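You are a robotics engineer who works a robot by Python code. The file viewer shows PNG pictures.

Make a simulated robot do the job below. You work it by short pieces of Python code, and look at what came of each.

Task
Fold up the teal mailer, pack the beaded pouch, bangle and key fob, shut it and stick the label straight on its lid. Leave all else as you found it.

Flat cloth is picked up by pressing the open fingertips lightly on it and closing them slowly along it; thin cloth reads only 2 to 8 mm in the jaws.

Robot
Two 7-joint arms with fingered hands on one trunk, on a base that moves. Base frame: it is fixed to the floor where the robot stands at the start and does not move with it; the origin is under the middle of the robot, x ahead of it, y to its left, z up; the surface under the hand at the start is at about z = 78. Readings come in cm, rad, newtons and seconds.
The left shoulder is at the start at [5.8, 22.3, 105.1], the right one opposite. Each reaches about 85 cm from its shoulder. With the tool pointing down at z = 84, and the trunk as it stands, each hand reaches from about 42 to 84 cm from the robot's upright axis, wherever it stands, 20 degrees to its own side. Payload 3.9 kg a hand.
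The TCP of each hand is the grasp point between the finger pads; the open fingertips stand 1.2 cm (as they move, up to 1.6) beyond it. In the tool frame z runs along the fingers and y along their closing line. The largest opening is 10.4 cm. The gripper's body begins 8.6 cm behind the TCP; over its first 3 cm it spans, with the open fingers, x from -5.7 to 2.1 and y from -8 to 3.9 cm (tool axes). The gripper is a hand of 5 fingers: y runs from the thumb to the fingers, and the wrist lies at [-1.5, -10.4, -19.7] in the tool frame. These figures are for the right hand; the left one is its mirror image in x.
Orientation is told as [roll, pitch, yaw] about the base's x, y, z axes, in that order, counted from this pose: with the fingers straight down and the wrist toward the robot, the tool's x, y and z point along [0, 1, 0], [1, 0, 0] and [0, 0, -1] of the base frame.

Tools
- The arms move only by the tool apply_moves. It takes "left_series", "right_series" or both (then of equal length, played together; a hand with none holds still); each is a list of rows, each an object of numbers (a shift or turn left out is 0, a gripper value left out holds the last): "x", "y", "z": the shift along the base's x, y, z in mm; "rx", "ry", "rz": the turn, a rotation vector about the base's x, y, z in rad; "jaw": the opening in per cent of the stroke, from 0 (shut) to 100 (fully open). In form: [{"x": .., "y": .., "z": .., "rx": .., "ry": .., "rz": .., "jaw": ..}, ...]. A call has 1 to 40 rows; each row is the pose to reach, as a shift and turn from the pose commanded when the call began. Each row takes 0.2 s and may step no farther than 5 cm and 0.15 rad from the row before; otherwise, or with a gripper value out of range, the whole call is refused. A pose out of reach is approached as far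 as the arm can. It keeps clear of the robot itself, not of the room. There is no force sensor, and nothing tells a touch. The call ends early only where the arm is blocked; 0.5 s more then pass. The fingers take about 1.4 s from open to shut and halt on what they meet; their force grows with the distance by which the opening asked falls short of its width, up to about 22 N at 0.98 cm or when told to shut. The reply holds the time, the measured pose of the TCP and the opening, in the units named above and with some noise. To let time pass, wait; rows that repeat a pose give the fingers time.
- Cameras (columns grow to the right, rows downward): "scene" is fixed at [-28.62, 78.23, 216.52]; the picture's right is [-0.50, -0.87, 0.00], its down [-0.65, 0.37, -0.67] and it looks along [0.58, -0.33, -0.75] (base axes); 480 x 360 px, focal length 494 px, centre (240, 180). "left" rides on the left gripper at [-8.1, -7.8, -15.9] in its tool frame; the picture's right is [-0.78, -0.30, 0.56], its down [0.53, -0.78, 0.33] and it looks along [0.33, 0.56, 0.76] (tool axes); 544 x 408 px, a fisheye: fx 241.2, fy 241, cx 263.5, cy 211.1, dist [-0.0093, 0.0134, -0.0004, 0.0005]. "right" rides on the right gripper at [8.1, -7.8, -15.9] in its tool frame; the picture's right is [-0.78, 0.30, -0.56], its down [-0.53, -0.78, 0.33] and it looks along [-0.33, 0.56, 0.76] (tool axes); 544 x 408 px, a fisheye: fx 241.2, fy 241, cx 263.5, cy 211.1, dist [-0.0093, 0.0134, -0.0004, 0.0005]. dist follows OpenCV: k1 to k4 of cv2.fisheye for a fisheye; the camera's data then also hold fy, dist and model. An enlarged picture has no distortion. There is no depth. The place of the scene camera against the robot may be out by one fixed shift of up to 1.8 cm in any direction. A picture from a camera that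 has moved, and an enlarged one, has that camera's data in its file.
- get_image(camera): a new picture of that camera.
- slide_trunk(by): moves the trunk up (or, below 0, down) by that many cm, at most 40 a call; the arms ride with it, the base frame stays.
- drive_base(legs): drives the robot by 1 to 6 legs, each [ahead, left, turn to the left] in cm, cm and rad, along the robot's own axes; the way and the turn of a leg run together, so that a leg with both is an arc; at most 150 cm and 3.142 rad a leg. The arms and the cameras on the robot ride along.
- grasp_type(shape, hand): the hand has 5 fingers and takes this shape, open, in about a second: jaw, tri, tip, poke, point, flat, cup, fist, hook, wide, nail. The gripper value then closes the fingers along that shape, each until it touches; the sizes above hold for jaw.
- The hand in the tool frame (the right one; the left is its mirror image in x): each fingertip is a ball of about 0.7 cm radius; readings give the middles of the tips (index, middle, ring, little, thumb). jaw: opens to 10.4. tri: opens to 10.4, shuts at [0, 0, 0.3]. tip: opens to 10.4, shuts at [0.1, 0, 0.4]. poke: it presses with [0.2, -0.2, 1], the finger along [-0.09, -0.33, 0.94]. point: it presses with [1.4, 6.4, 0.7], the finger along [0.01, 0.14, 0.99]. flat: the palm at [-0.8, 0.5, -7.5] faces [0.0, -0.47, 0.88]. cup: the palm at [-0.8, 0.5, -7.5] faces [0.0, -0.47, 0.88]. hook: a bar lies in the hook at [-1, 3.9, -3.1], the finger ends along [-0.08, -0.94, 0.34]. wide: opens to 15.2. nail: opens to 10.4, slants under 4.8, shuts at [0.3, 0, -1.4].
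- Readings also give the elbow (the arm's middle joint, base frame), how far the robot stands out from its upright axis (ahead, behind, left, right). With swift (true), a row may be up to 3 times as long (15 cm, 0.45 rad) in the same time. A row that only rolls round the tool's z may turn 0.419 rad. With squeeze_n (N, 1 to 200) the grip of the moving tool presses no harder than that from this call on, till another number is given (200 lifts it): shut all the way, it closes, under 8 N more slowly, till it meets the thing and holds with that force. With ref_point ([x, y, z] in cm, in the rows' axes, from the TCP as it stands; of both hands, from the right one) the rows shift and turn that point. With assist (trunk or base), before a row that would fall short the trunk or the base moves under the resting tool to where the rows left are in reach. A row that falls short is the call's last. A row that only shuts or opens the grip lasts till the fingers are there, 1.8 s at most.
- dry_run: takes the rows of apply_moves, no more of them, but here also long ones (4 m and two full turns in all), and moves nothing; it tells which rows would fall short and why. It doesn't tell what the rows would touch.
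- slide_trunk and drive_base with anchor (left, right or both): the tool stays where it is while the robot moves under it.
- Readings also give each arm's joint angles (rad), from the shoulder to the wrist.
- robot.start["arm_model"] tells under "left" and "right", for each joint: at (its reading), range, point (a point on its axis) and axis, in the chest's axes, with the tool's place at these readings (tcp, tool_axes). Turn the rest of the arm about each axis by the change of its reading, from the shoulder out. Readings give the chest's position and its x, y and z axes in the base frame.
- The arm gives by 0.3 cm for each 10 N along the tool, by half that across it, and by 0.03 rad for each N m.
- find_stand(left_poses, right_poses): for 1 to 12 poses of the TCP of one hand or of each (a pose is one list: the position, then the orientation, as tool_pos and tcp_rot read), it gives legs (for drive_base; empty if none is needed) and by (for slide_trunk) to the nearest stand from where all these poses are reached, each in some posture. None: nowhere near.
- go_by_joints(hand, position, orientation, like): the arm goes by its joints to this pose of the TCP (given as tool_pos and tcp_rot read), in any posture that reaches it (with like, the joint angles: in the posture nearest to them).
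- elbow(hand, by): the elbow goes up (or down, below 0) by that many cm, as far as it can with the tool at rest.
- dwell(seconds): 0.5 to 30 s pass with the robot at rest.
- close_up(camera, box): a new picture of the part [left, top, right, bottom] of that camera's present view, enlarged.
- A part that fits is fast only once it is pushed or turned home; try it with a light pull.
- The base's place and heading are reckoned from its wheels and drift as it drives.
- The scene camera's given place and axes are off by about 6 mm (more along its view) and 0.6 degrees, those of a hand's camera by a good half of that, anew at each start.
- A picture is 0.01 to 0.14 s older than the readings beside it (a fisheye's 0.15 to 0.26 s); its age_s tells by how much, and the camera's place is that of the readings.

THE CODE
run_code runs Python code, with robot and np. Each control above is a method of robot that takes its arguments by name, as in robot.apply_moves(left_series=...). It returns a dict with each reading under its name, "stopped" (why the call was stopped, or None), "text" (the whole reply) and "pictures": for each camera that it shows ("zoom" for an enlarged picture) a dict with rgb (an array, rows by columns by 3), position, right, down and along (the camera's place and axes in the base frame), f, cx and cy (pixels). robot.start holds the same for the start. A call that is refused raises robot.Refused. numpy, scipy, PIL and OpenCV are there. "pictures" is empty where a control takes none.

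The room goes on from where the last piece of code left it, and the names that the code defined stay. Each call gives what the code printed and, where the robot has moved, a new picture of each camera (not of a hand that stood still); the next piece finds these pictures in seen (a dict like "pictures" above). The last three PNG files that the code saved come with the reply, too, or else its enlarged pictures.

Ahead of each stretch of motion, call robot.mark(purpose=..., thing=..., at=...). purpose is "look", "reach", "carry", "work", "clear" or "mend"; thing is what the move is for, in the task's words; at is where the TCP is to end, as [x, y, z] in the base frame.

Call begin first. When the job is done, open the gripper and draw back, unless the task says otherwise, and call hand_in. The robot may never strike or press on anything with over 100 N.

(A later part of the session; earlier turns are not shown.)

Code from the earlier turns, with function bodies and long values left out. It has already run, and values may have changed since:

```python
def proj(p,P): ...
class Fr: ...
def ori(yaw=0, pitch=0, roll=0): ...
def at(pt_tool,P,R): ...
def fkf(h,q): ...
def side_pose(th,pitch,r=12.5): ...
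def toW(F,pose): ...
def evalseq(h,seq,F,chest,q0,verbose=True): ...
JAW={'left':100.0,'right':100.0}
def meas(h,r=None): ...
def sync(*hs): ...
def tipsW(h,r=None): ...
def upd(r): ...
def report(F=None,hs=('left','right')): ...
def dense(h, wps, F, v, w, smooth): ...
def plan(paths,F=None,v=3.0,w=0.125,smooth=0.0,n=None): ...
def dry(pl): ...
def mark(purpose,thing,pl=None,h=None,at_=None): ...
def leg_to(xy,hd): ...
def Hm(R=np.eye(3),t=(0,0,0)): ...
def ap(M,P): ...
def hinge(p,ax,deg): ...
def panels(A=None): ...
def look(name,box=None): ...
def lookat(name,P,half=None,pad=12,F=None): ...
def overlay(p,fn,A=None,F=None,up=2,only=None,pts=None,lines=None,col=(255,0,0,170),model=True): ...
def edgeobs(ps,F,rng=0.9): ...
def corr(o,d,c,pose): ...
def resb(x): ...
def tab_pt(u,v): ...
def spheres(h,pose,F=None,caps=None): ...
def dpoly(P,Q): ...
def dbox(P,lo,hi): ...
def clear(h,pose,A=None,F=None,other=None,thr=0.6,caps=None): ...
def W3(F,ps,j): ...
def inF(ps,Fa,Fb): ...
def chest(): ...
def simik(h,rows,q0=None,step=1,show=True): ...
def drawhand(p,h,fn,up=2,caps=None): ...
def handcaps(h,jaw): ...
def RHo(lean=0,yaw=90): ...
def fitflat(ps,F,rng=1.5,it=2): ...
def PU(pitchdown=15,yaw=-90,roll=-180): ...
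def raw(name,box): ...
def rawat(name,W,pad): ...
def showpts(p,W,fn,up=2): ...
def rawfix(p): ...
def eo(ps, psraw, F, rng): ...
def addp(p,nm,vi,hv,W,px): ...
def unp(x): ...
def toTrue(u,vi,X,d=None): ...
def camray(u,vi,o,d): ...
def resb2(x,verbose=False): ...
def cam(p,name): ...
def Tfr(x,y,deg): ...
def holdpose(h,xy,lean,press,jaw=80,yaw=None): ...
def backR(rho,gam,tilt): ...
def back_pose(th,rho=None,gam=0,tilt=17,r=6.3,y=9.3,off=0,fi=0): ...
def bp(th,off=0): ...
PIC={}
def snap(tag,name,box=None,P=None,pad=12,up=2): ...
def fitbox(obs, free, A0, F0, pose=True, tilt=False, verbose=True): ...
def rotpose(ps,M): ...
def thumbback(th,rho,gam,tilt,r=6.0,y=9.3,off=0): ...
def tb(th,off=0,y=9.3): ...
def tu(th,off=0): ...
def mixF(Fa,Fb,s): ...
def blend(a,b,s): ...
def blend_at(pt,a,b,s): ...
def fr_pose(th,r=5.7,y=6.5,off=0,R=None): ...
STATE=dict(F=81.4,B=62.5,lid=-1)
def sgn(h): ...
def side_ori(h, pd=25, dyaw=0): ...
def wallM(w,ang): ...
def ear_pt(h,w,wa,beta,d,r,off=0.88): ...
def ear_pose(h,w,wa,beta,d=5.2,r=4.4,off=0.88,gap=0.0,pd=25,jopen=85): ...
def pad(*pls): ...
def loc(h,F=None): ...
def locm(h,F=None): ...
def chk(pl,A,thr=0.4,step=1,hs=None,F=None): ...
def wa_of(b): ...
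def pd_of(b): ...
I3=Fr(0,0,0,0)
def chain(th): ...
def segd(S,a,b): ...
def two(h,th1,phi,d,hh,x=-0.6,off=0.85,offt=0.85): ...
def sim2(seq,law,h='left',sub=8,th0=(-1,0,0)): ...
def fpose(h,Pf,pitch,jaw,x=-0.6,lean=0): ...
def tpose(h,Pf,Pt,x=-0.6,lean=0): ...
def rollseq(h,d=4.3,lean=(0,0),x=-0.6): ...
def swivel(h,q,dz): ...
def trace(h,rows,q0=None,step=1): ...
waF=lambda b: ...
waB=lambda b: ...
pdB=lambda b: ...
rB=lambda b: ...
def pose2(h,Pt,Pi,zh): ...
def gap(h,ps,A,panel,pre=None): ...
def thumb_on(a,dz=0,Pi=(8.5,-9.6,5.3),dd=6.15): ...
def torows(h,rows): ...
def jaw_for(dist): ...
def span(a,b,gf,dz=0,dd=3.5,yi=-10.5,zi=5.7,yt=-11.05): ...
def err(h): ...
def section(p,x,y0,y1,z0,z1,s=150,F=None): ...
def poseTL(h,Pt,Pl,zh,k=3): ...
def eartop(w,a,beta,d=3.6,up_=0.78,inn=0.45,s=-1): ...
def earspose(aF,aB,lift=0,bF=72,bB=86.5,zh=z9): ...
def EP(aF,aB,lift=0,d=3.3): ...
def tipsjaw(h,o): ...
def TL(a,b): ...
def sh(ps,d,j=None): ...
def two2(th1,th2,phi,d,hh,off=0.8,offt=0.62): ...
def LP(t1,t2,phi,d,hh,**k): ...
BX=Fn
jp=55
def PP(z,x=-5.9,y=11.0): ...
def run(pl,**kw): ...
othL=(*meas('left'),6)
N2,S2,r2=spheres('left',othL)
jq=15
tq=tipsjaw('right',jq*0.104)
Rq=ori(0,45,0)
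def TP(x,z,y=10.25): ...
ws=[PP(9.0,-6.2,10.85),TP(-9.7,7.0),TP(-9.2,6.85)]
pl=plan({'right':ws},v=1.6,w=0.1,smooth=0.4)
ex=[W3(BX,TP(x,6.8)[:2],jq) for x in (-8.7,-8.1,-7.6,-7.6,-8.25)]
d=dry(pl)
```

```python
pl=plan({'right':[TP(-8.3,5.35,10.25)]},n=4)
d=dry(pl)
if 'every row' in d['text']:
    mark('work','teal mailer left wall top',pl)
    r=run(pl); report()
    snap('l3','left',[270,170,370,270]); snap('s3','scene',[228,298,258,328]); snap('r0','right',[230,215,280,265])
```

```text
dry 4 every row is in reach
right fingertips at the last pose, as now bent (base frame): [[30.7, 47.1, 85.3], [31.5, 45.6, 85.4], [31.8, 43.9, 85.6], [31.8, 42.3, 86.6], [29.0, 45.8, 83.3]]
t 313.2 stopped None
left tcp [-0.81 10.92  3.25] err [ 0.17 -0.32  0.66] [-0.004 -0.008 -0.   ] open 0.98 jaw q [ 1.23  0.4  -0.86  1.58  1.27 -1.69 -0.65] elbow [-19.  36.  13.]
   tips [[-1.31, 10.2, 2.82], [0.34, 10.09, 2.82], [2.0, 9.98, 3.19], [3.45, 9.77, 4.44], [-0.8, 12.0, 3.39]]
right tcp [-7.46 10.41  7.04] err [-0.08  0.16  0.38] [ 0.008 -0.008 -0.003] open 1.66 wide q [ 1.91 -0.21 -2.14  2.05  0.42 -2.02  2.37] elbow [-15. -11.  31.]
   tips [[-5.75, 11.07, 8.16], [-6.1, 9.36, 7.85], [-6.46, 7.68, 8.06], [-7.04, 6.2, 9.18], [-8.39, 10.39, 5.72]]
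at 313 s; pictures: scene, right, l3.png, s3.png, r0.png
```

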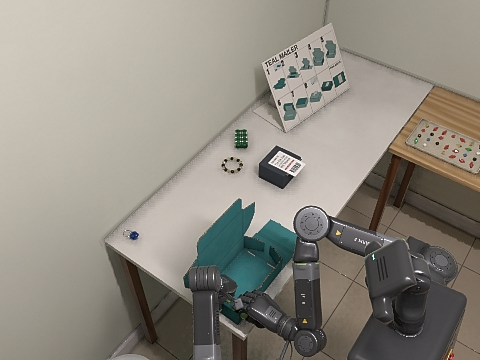

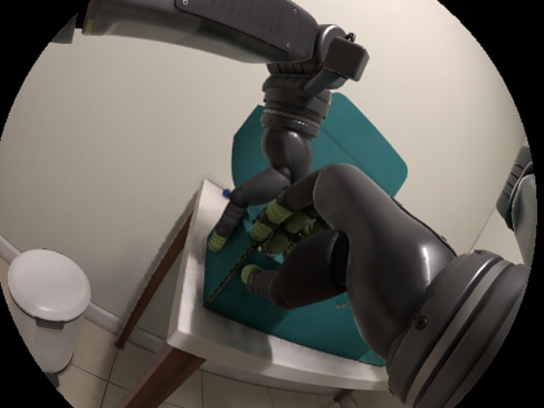

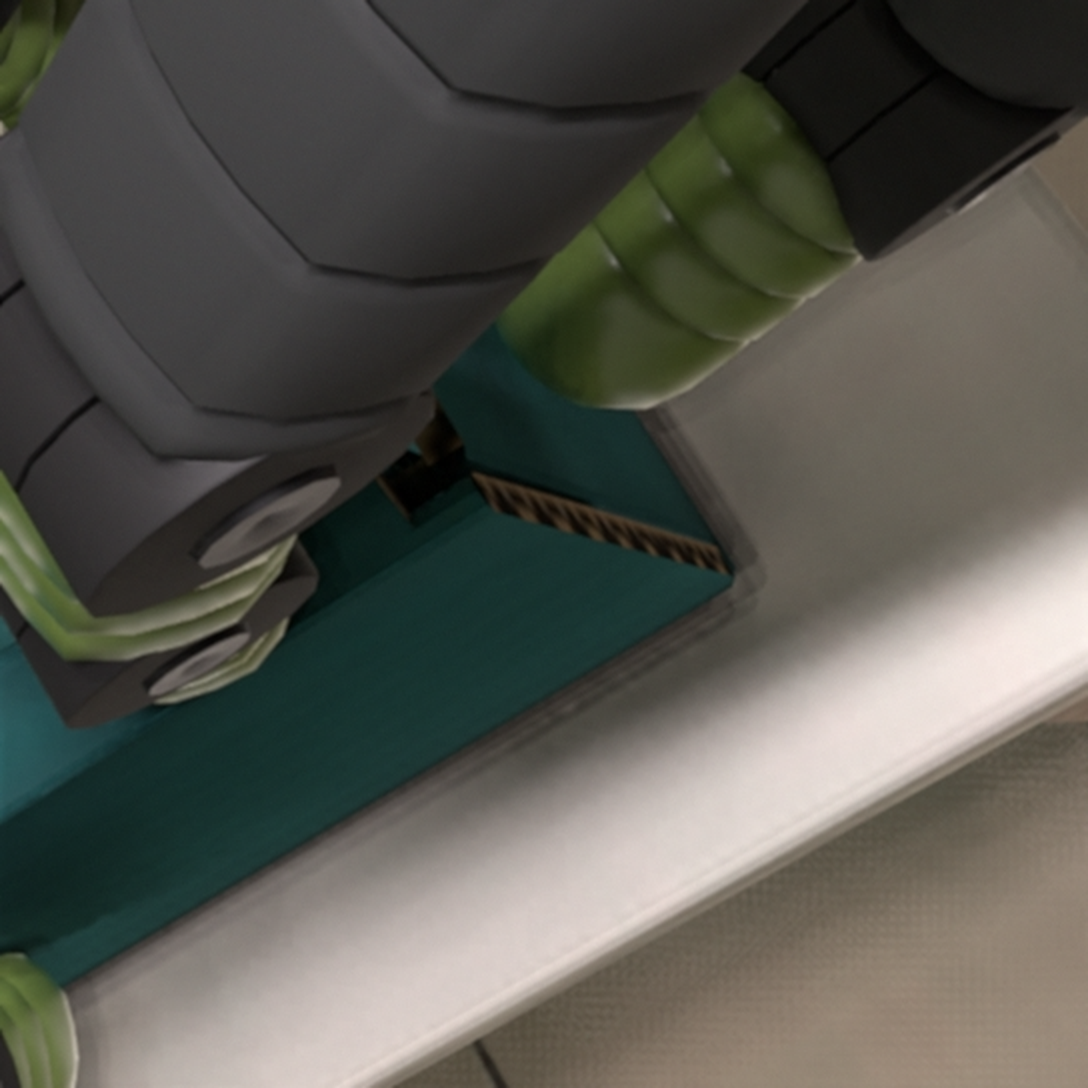

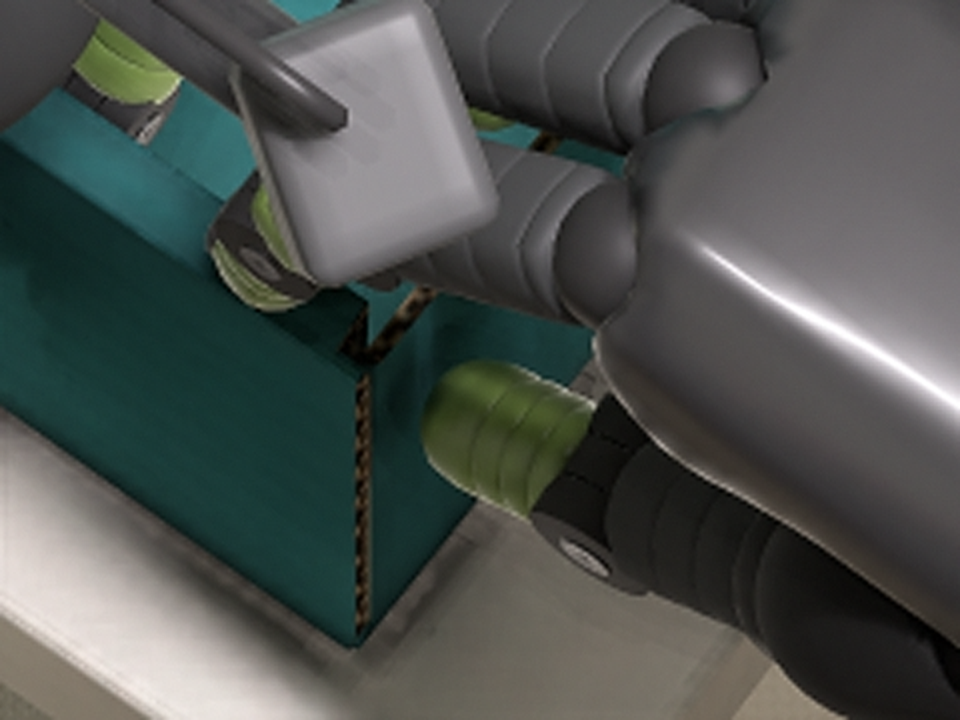

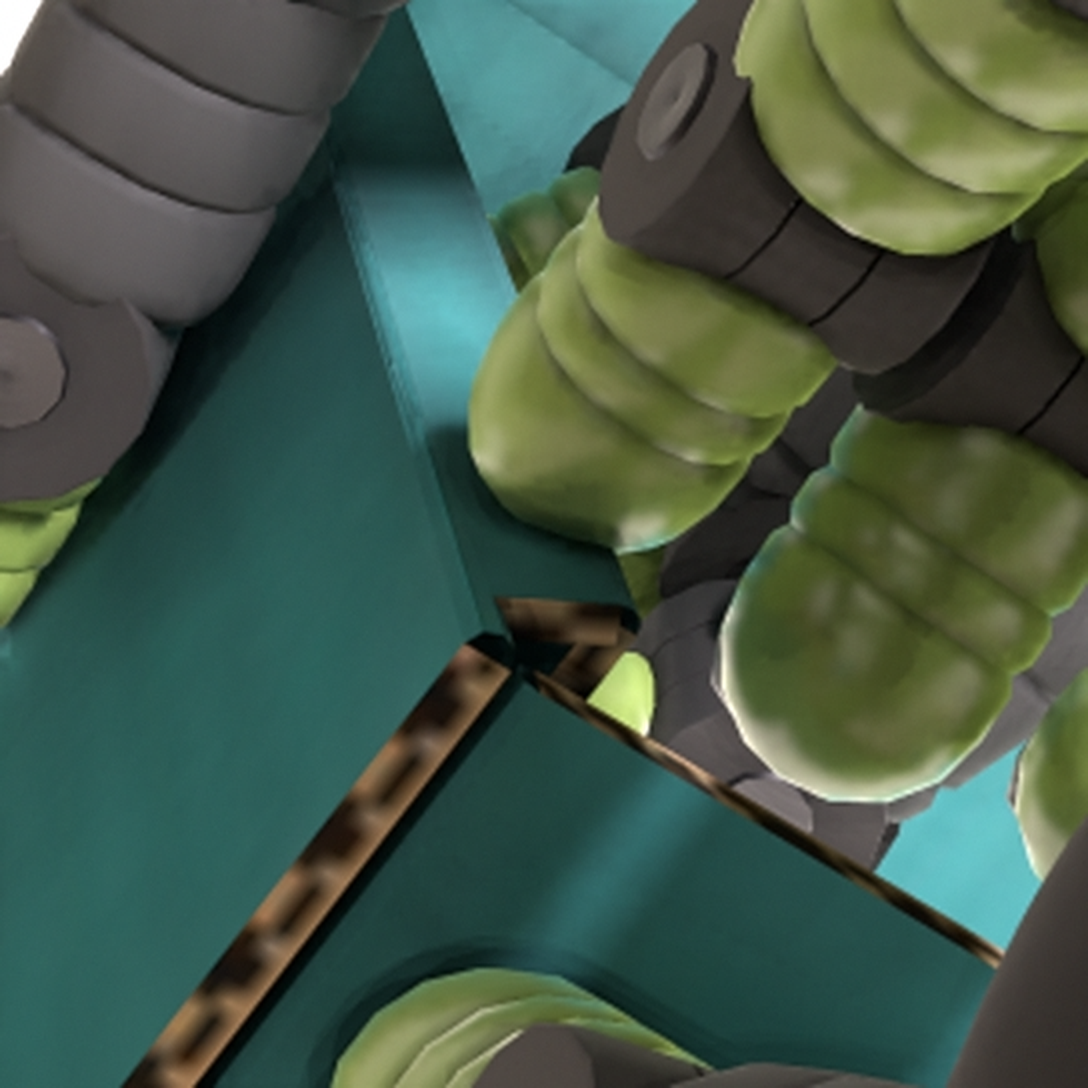

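```python
STATE.update(F=90.3,B=91.5,lid=0,sL=60,iL=118,oL=90.4)
o=BX.w(np.array([0.1,0,0])); BX=Fr(o[0],o[1],BX.a,BX.o[2])
tp=tipsjaw('right',jp*0.104); Rb=ori(8,32,0)
def BP(x,y=-0.5,z=5.9): return at(tp[1],[x,y,z],Rb)+(jp,)
p,R=loc('right'); cur=(p,R,JAW['right'])
ws=[sh(cur,(-0.5,-0.6,2.2),20),(p+[0,-7.5,4.2],blend(cur,BP(5),0.4)[1],35),BP(1.5,-0.5,11.8),BP(4.5,-0.5,8.0),BP(5.9)]
pl=plan({'right':ws},v=3.3,w=0.12,smooth=0.6); print(len(pl['right']))
chk(pl,STATE,thr=0.7)
d=dry(pl)
for x in (6.5,): print(clear('right',W3(BX,BP(x)[:2],jp),STATE,thr=1.2))
```

```text
9
0 right ['F:td 0.5', 'sL:f0d 0.5', 'iL:f0d 0.5', 'HANDS f1m-palm0 1.8']
1 right ['HANDS f1d-palm0 1.5']
2 right ['HANDS f0d-palm0 1.7']
3 right ['HANDS f0d-palm0 2.4']
4 right ['F:td 0.5', 'HANDS f0d-palm1 2.7']
8 right ['B:f2d 0.4', 'lid:f2d 0.7', 'HANDS palm0-palm1 3.0']
dry 9 every row is in reach
right fingertips at the last pose, as now bent (base frame): [[44.5, 42.5, 83.0], [45.0, 40.8, 82.8], [45.7, 39.3, 83.1], [46.2, 37.9, 84.3], [42.1, 40.3, 81.2]]
['B:f2d -0.2', 'lid:f2d 0.1']
at 313 s; pictures: scene
```

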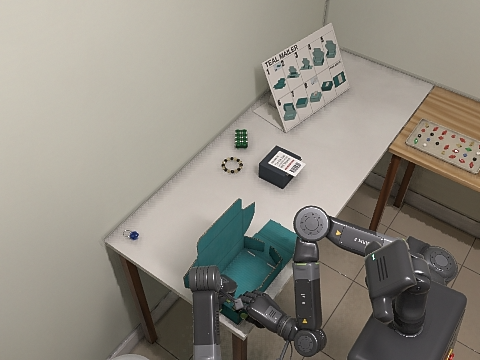

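```python
o=BX.w(np.array([0.0,0,0]))
p,R=loc('right'); plR=plan({'right':[(p+[0,0,0.95],R,JAW['right'])]},n=2)
mark('mend','teal mailer left wall top',plR); r=run(plR)
p,R=loc('left'); print(p.round(2))
plL=plan({'left':[(np.array([p[0]+0.1,11.2,3.35]),R,5.5)]},n=3); plL['left']+=[plL['left'][-1]]
mark('mend','teal mailer left inner wall',plL); r=run(plL,squeeze_n=12); report()
snap('s2','scene',[185,195,315,345]); overlay(PIC['s2'],'o0.png',STATE)
snap('l3','left',[270,170,370,270]); snap('r0','right',[230,215,280,265])
```

```text
[-1.08 11.24  2.59]
t 315.5 stopped None
left tcp [-0.93 10.93  3.16] err [ 0.05 -0.27 -0.19] [ 0.002 -0.    -0.001] open 0.98 jaw q [ 1.23  0.4  -0.86  1.59  1.27 -1.7  -0.64] elbow [-19.  36.  13.]
   tips [[-1.47, 10.14, 2.6], [0.15, 9.94, 2.69], [1.9, 9.97, 3.06], [3.34, 9.77, 4.31], [-0.91, 12.01, 3.3]]
right tcp [-7.39 10.4   7.57] err [ 0.1   0.15 -0.04] [ 0.002  0.003 -0.002] open 1.5 wide q [ 1.92 -0.2  -2.12  2.06  0.43 -2.02  2.35] elbow [-15. -12.  32.]
   tips [[-6.08, 10.97, 8.19], [-6.01, 9.36, 8.37], [-6.37, 7.68, 8.59], [-6.94, 6.2, 9.73], [-8.33, 10.37, 6.26]]
at 316 s; pictures: scene, right, o0.png, l3.png, r0.png
```

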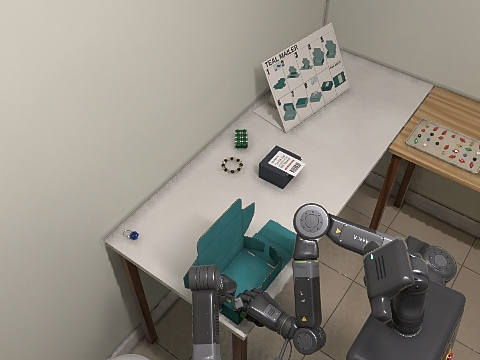

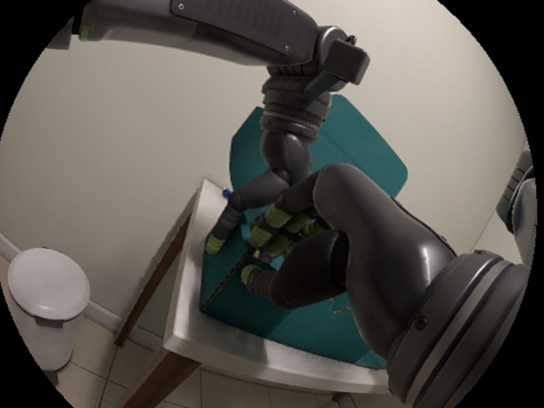

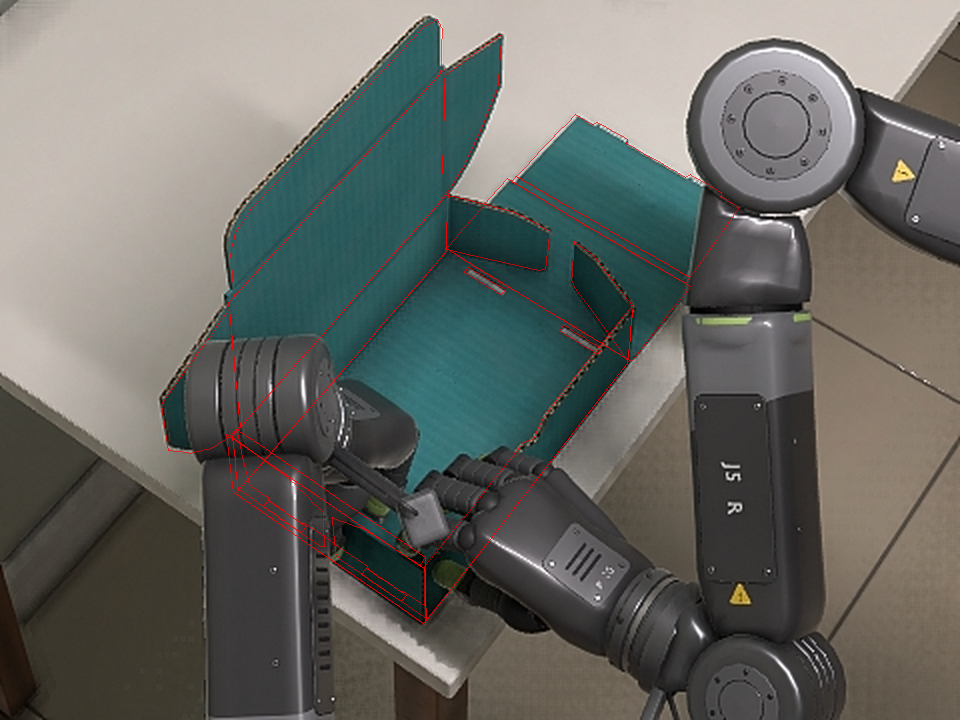

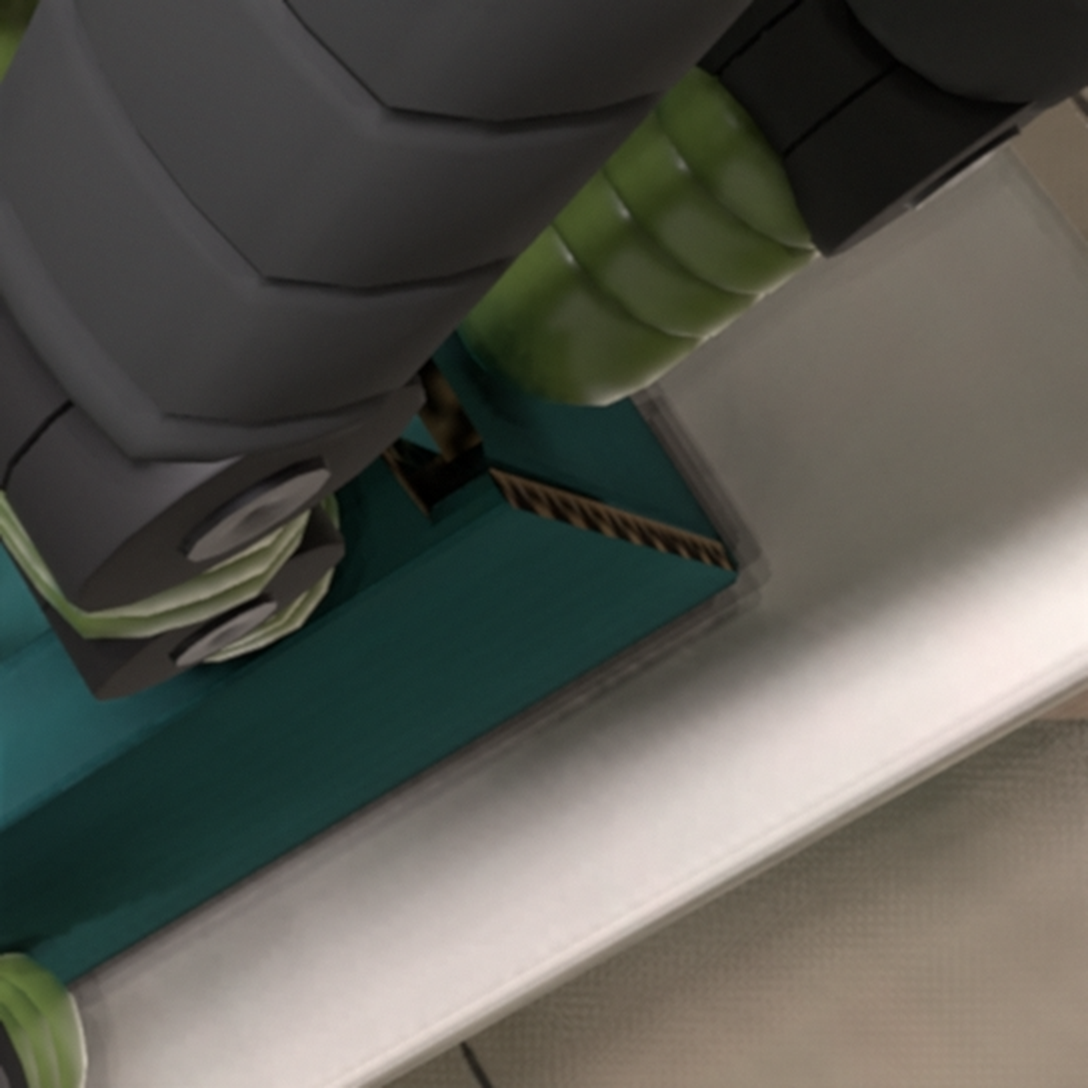

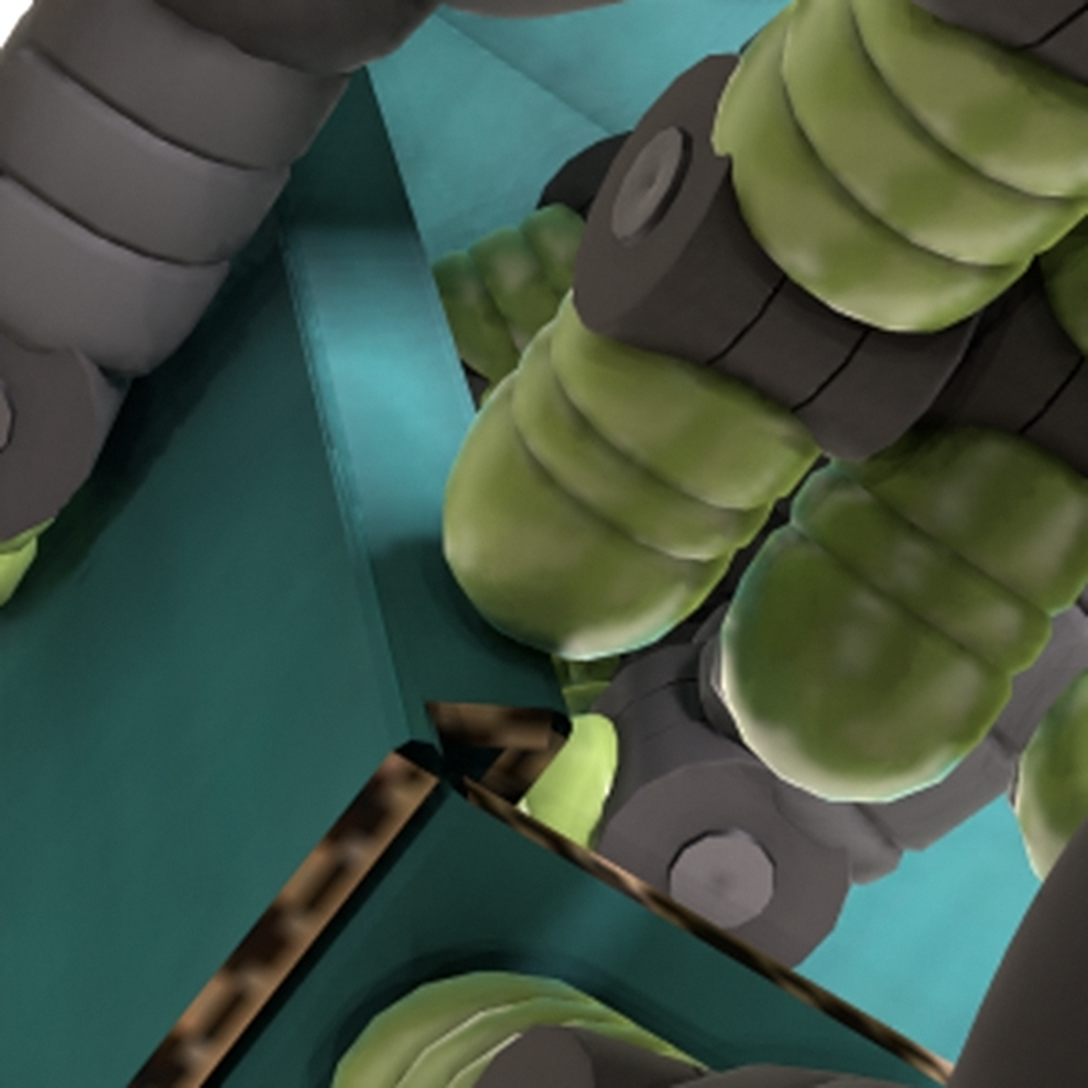

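```python
p,R=loc('left')
plL=plan({'left':[(p+[0,-0.05,0],R,14)]},n=3); plL['left']+=[plL['left'][-1]]
mark('mend','teal mailer left inner wall',plL); r=run(plL); report()
snap('s2','scene',[185,195,315,345]); overlay(PIC['s2'],'o0.png',STATE)
snap('l3','left',[270,170,370,270]); snap('r0','right',[230,215,280,265])
```

```text
t 316.8 stopped None
left tcp [-1.07 11.06  3.2 ] err [-0.1  -0.09 -0.15] [ 0.003  0.001 -0.004] open 1.38 jaw q [ 1.23  0.4  -0.86  1.59  1.27 -1.7  -0.64] elbow [-19.  36.  13.]
   tips [[-1.66, 9.98, 2.56], [0.05, 9.95, 2.64], [1.69, 9.86, 2.92], [3.19, 9.61, 4.26], [-1.1, 12.47, 3.34]]
right tcp [-7.36 10.41  7.54] err [ 0.13  0.16 -0.07] [ 0.002  0.005 -0.002] open 1.51 wide q [ 1.92 -0.2  -2.12  2.06  0.43 -2.02  2.35] elbow [-15. -12.  32.]
   tips [[-5.94, 10.94, 8.3], [-5.98, 9.36, 8.33], [-6.33, 7.68, 8.56], [-6.9, 6.2, 9.7], [-8.3, 10.37, 6.23]]
at 317 s; pictures: scene, left, o0.png, l3.png, r0.png
```

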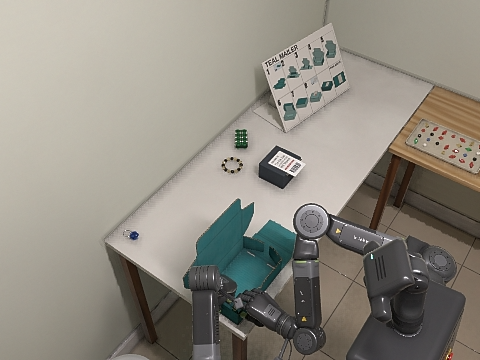

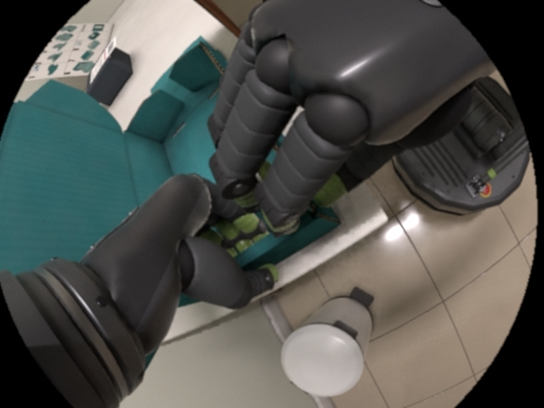

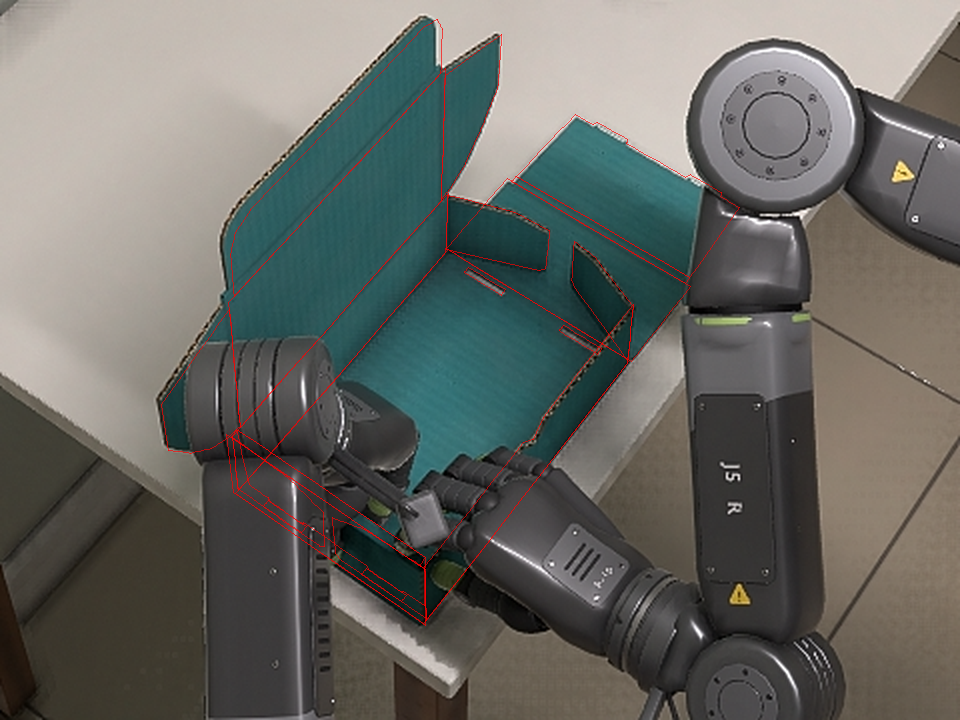

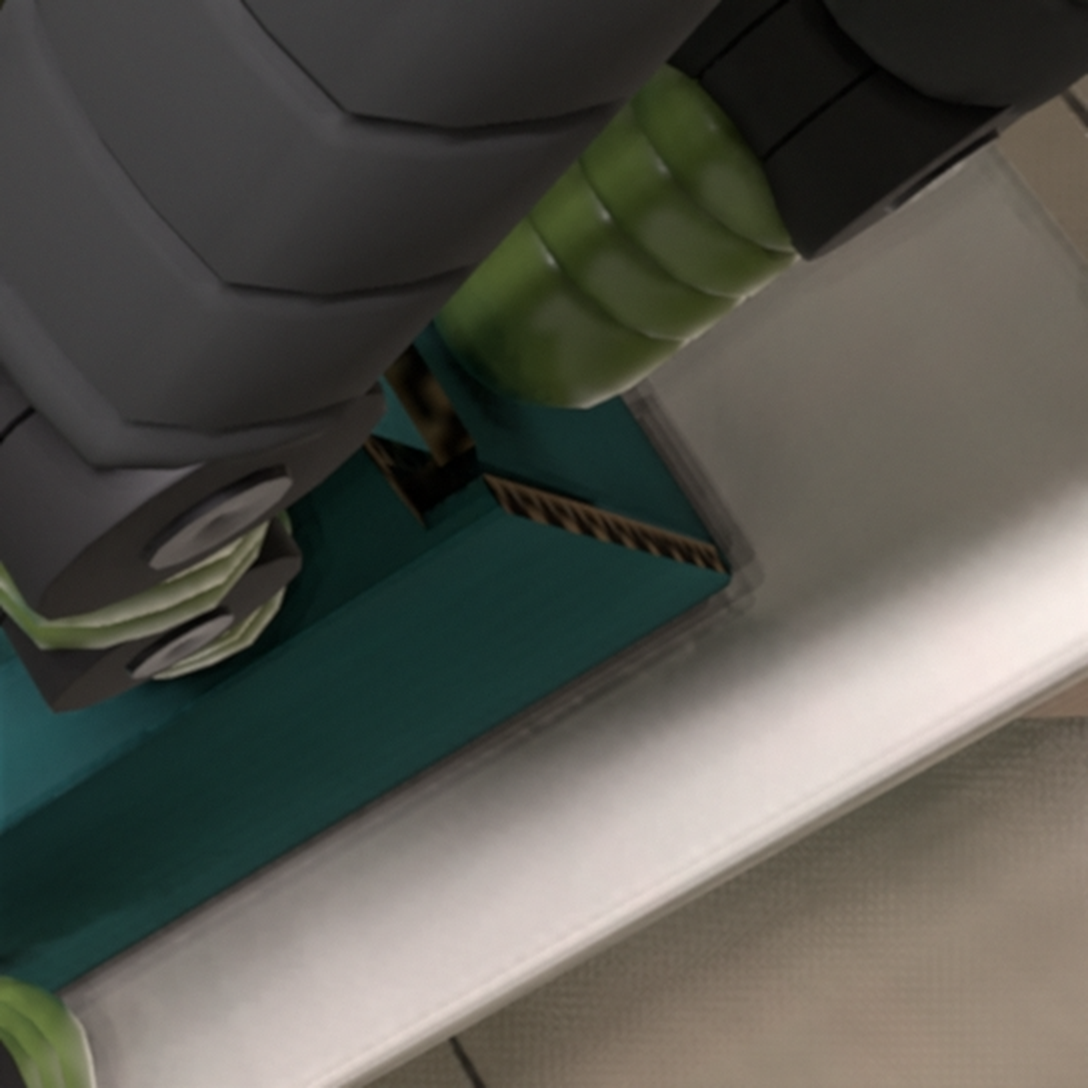

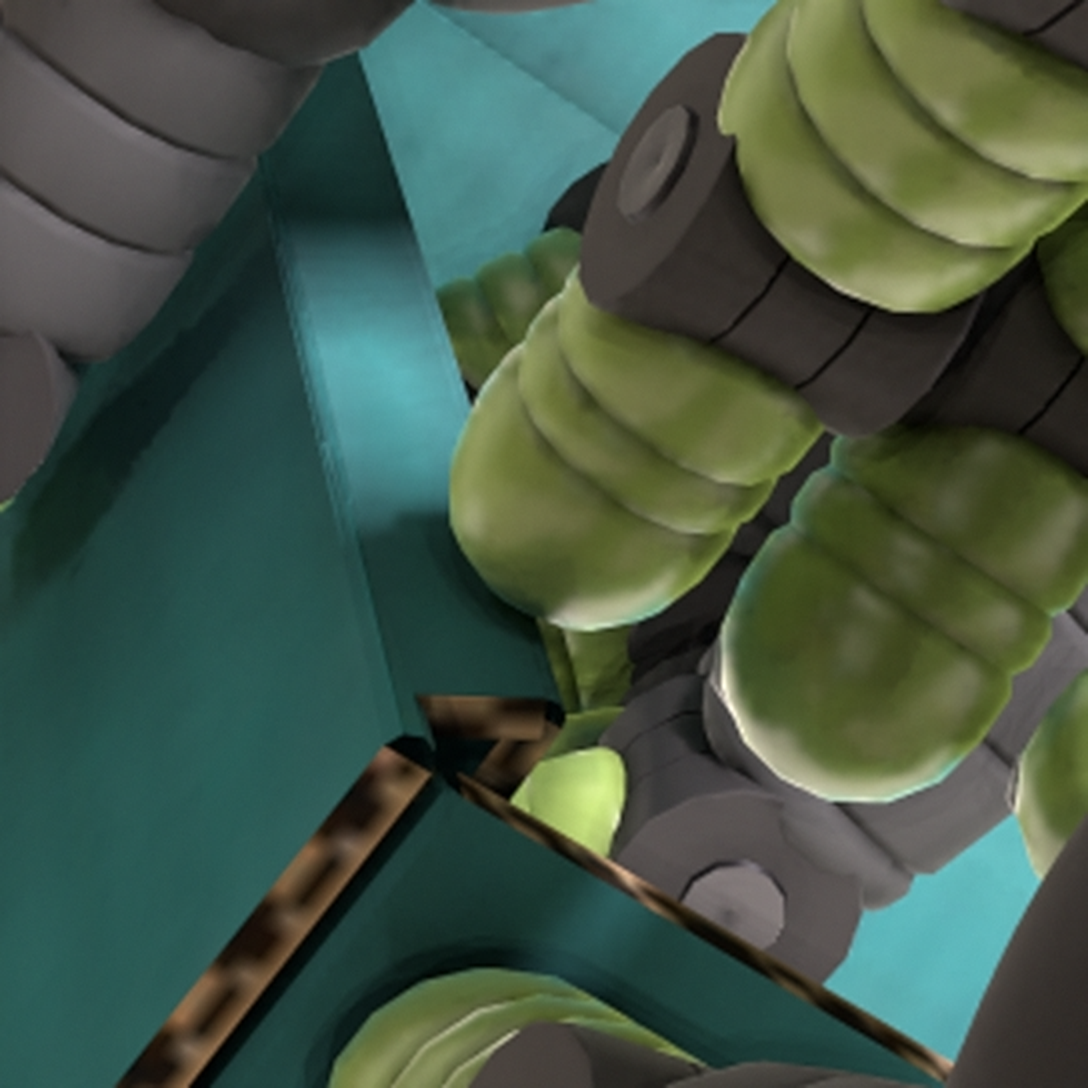

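```python
p,R=loc('right'); cur=(p,R,JAW['right'])
M1=(np.array([0.0,-4.0,13.5]),ori(62,18,0),40)
ws=[sh(cur,(-0.3,-0.6,2.0),20),(p+[1.0,-6.5,4.6],blend(cur,M1,0.25)[1],30),M1]
pl=plan({'right':ws},v=3.6,w=0.13,smooth=0.6); print(len(pl['right']))
chk(pl,STATE,thr=0.7)
d=dry(pl)
if 'every row' in d['text']:
    mark('reach','teal mailer right ears',pl)
    r=run(pl); report()
    snap('r0','right'); 
    snap('r1','right',P=BX.w(np.array([[-7.5,11,0],[-2,11,0],[-2,11,2],[-7,9,0]])),pad=6)
    snap('r2','right',P=BX.w(np.array([[7.5,11,0],[2,11,0],[7.5,11,8],[7,9,0]])),pad=6)
```

```text
11
0 right ['F:td 0.4', 'HANDS f1d-palm0 1.5']
1 right ['HANDS f0d-palm0 1.1']
2 right ['HANDS f0d-palm0 1.6']
3 right ['HANDS f0d-palm0 2.3']
4 right ['HANDS f0d-palm0 2.8']
dry 11 every row is in reach
right fingertips at the last pose, as now bent (base frame): [[42.1, 37.7, 91.6], [43.7, 37.6, 91.6], [45.3, 37.4, 91.9], [46.8, 37.2, 93.2], [42.4, 34.7, 90.7]]
t 320.1 stopped None
left tcp [-1.06 11.    3.16] err [-0.08 -0.15 -0.19] [ 0.005  0.001 -0.004] open 1.33 jaw q [ 1.22  0.4  -0.86  1.58  1.27 -1.7  -0.65] elbow [-20.  36.  13.]
   tips [[-1.65, 9.88, 2.48], [-0.01, 9.86, 2.5], [1.77, 10.05, 2.86], [3.04, 9.63, 4.21], [-1.03, 12.6, 3.37]]
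right tcp [-0.09 -3.78 13.46] err [-0.09  0.22 -0.04] [-0.001  0.006 -0.002] open 4.18 wide q [ 2.5   0.57 -2.55  1.9   0.39  0.19  1.59] elbow [-25. -37.  45.]
   tips [[0.72, -1.01, 14.0], [2.13, -1.81, 13.93], [3.57, -2.67, 14.29], [4.88, -3.6, 15.54], [-1.33, -6.06, 12.34]]
Traceback (most recent call last):
  File "code41", line 4, in snap
    p=look(name,box) if P is None else lookat(name,P,pad=pad); PIC[tag]=p
                                       ~~~~~~^^^^^^^^^^^^^^^^
  File "code14", line 40, in lookat
    return look(name,[max(0,lo[0]),max(0,lo[1]),min(w,hi[0]),min(h,hi[1])])
  File "code14", line 36, in look
    return cam(zoom(name,[int(b) for b in box]),name)
               ~~~~^^^^^^^^^^^^^^^^^^^^^^^^^^^^
  File "code2", line 3, in zoom
    r=robot.close_up(camera=cam, box=box); p=r['pictures']['zoom']
Refused: -22 is not a number from 0 to 408
at 320 s; pictures: scene, right, r0.png
```

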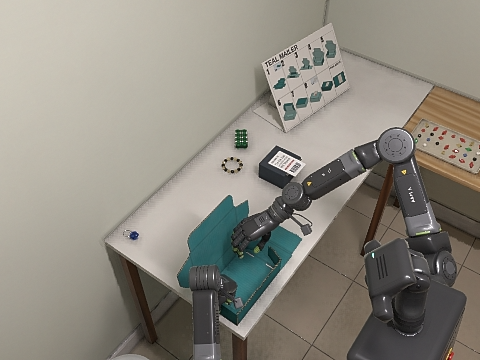

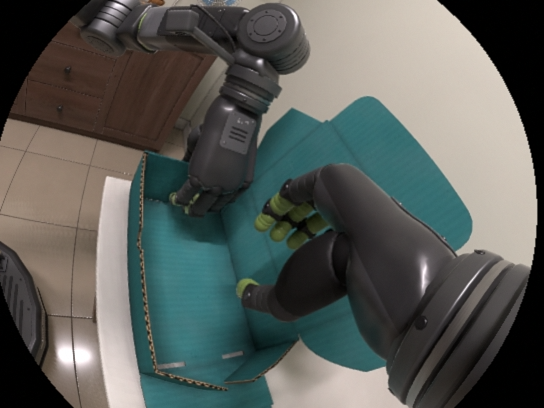

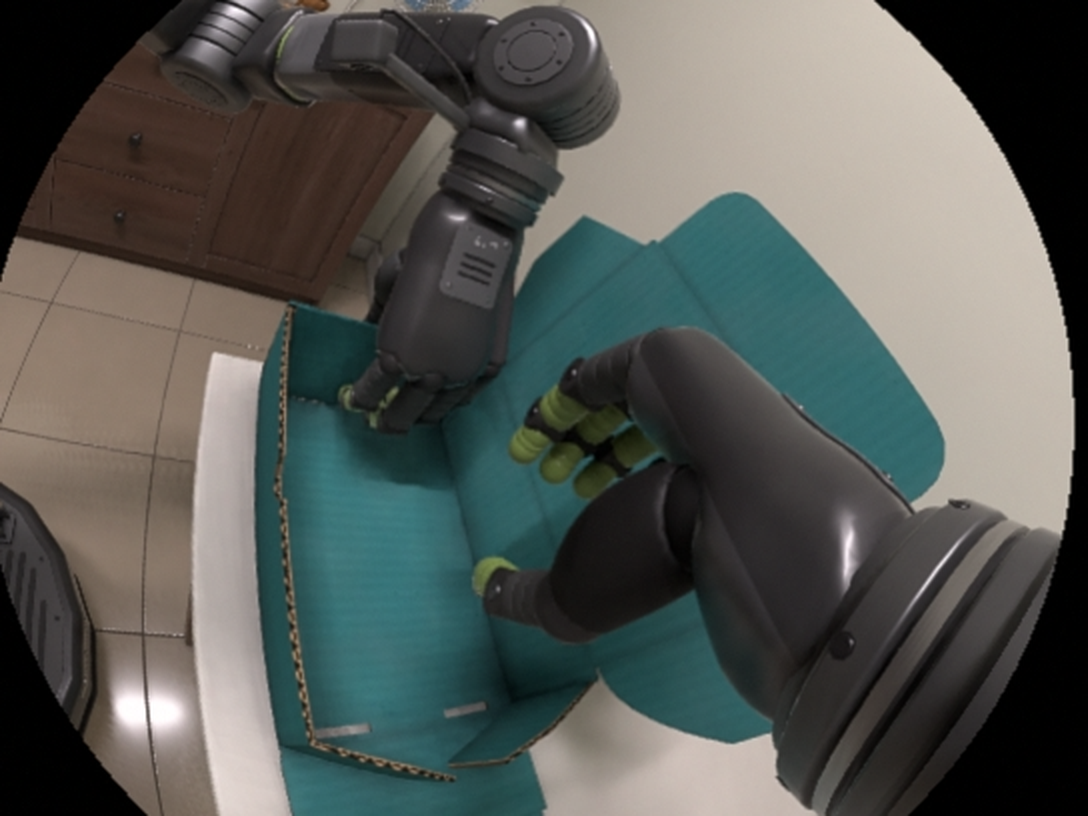

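```python
snap('r1','right',[140,186,176,214]); snap('r2','right',[138,145,170,177])
overlay(PIC['r1'],'o0.png',dict(STATE,oL=90,sL=62,iL=118),only=['iL']+[n for n in panels(STATE) if n.startswith('slot')])
```

```text
at 320 s; pictures: r1.png, r2.png, o0.png
```

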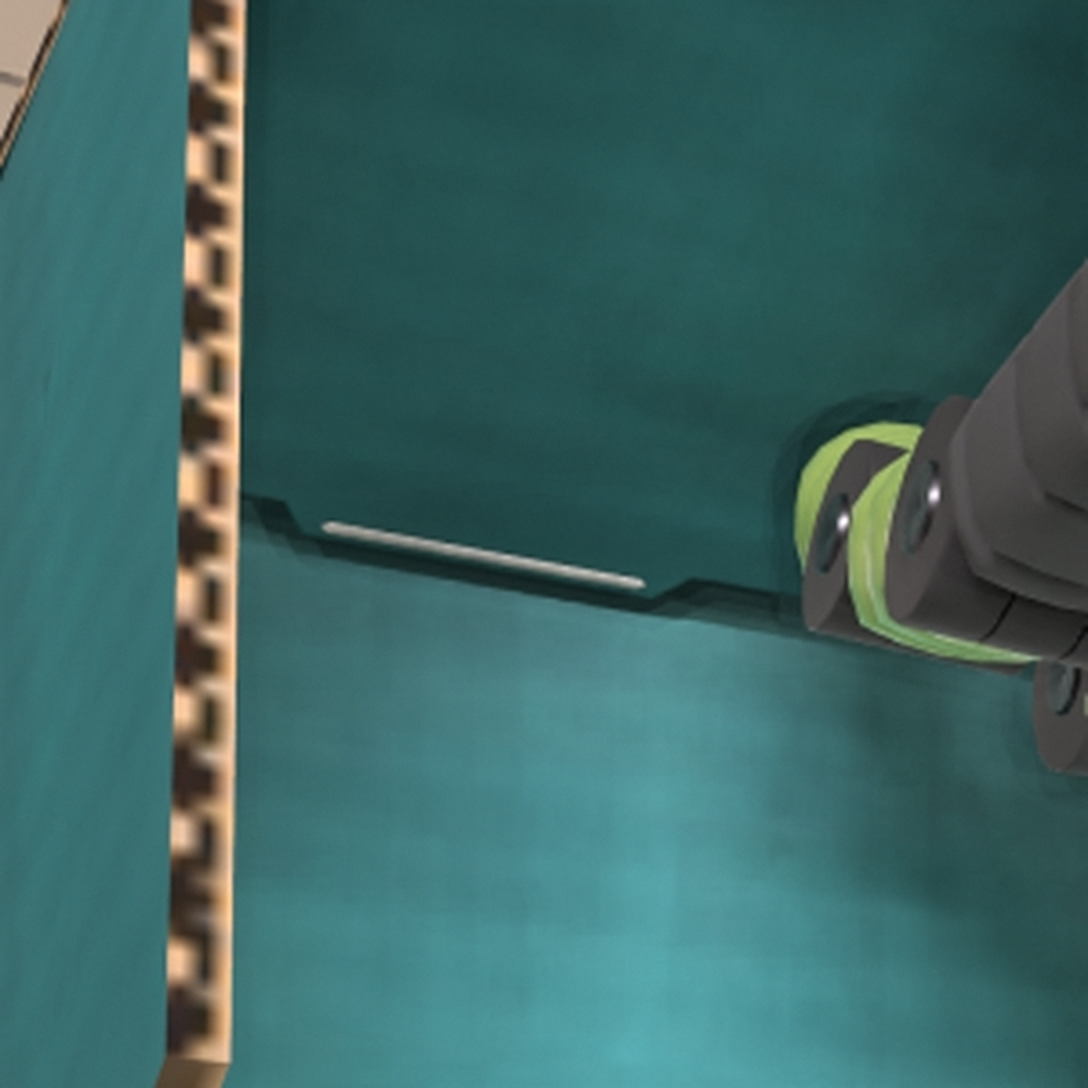

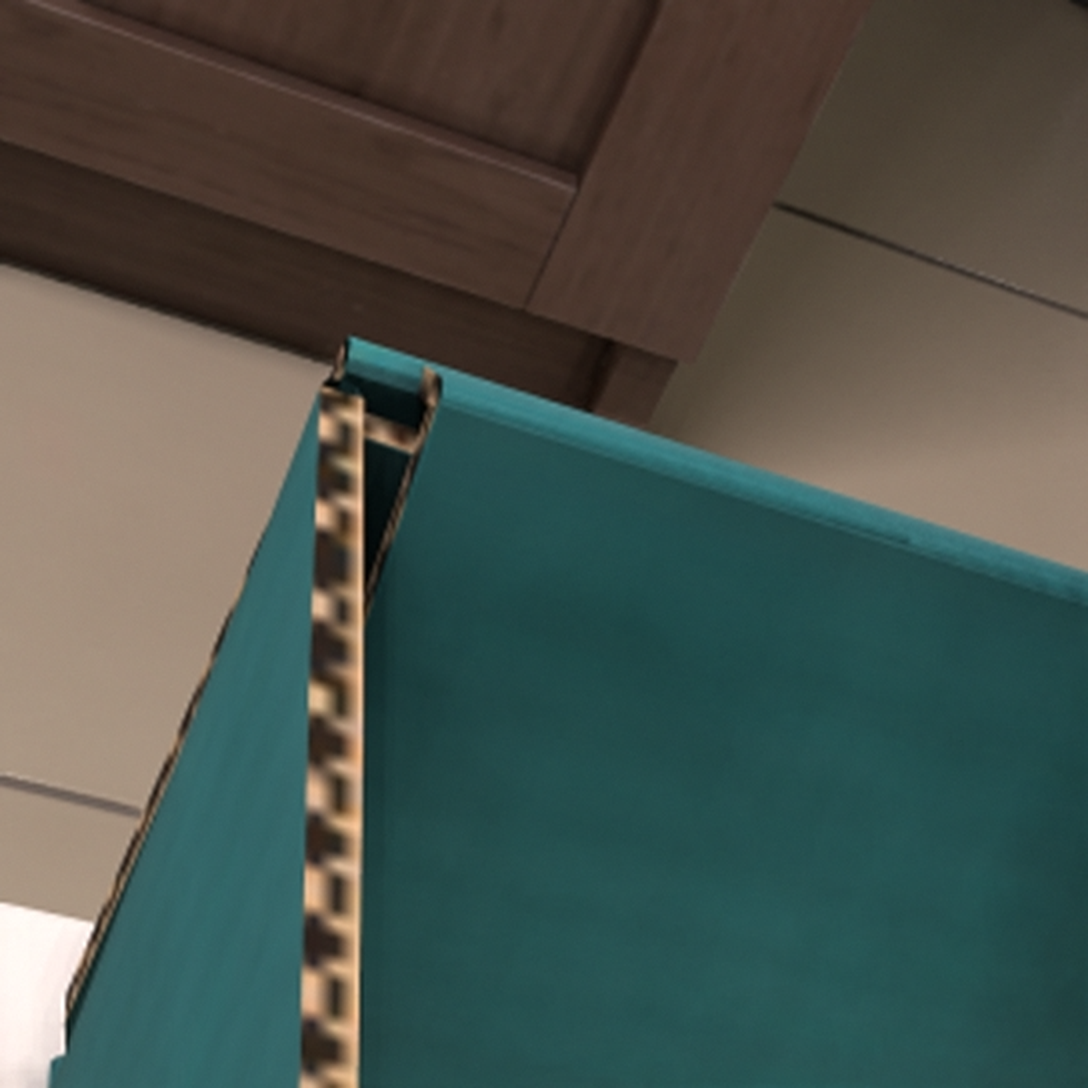

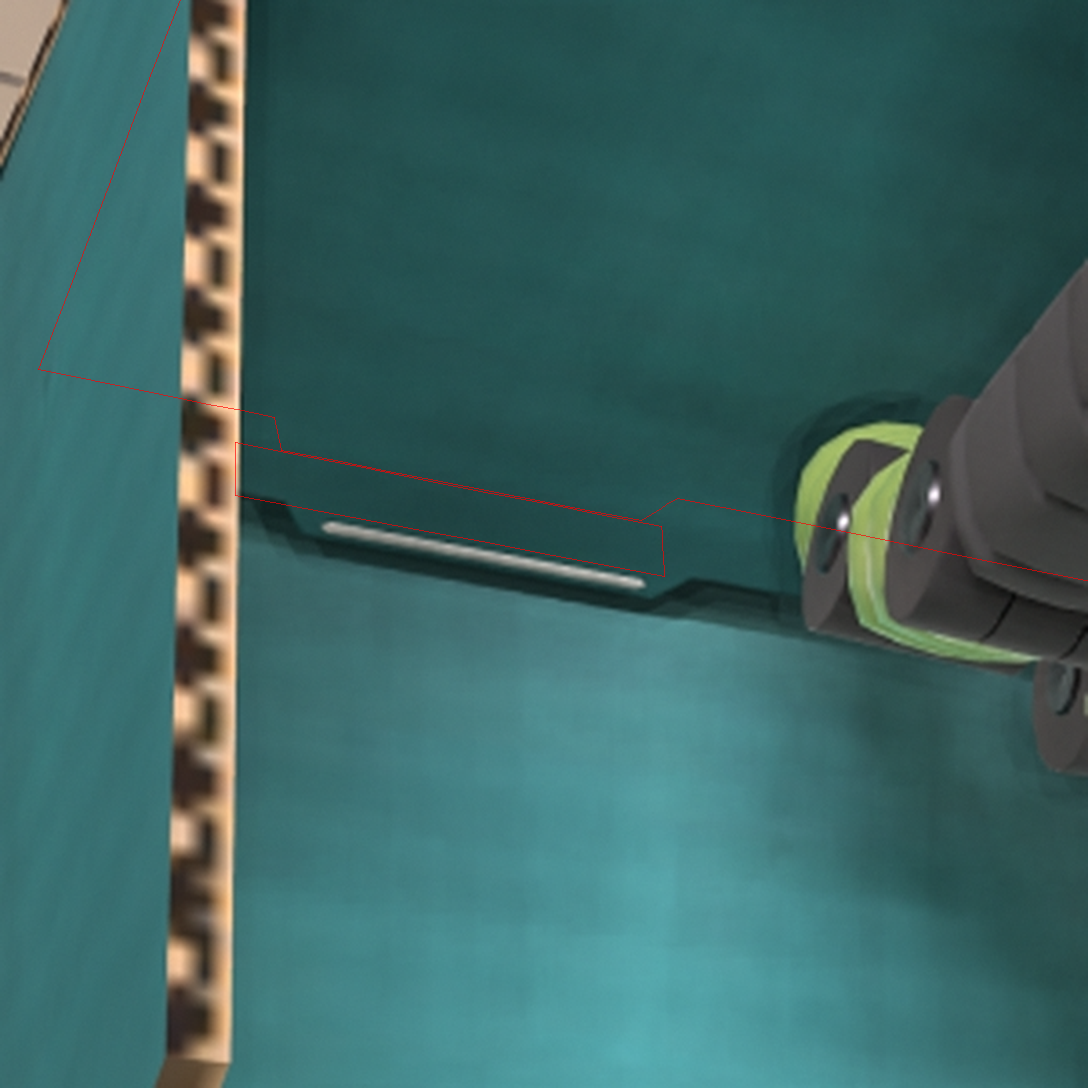

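```python
def lookat(name,P,half=None,pad=12,F=None):
    F=F or BX; p=look(name); uv=proj(p,F.w(np.atleast_2d(P))); h,w=p['rgb'].shape[:2]
    lo=np.clip(uv.min(0)-pad,0,[w-10,h-10]); hi=np.clip(uv.max(0)+pad,lo+8,[w,h])
    return look(name,[lo[0],lo[1],hi[0],hi[1]])
tp=tipsjaw('right',jp*0.104); Rp=ori(3,17,0)
p,R=loc('right'); cur=(p,R,JAW['right'])
ws=[(np.array([-6.0,1.5,12.8]),blend(cur,PP(10),0.6)[1],50),PP(10.8,-7.0,8.8),PP(9.1,-5.9,10.85)]
plR=plan({'right':ws},v=3.3,w=0.125,smooth=0.8); print(len(plR['right']))
chk(plR,STATE,thr=0.6)
d=dry(plR)
```

```text
11
5 right ['HANDS f0d-palm0 2.5']
6 right ['HANDS f0d-palm0 1.5']
7 right ['HANDS f0d-palm0 1.2']
8 right ['HANDS f1d-palm0 1.6']
9 right ['HANDS f2d-palm0 1.6']
10 right ['sL:f0d 0.5', 'iL:f0d 0.5', 'HANDS f2d-palm0 1.0']
dry 11 every row is in reach
right fingertips at the last pose, as now bent (base frame): [[30.4, 46.9, 86.8], [31.2, 45.4, 86.8], [31.9, 43.9, 87.1], [32.4, 42.4, 88.4], [25.9, 43.9, 85.3]]
at 320 s; pictures: scene
```

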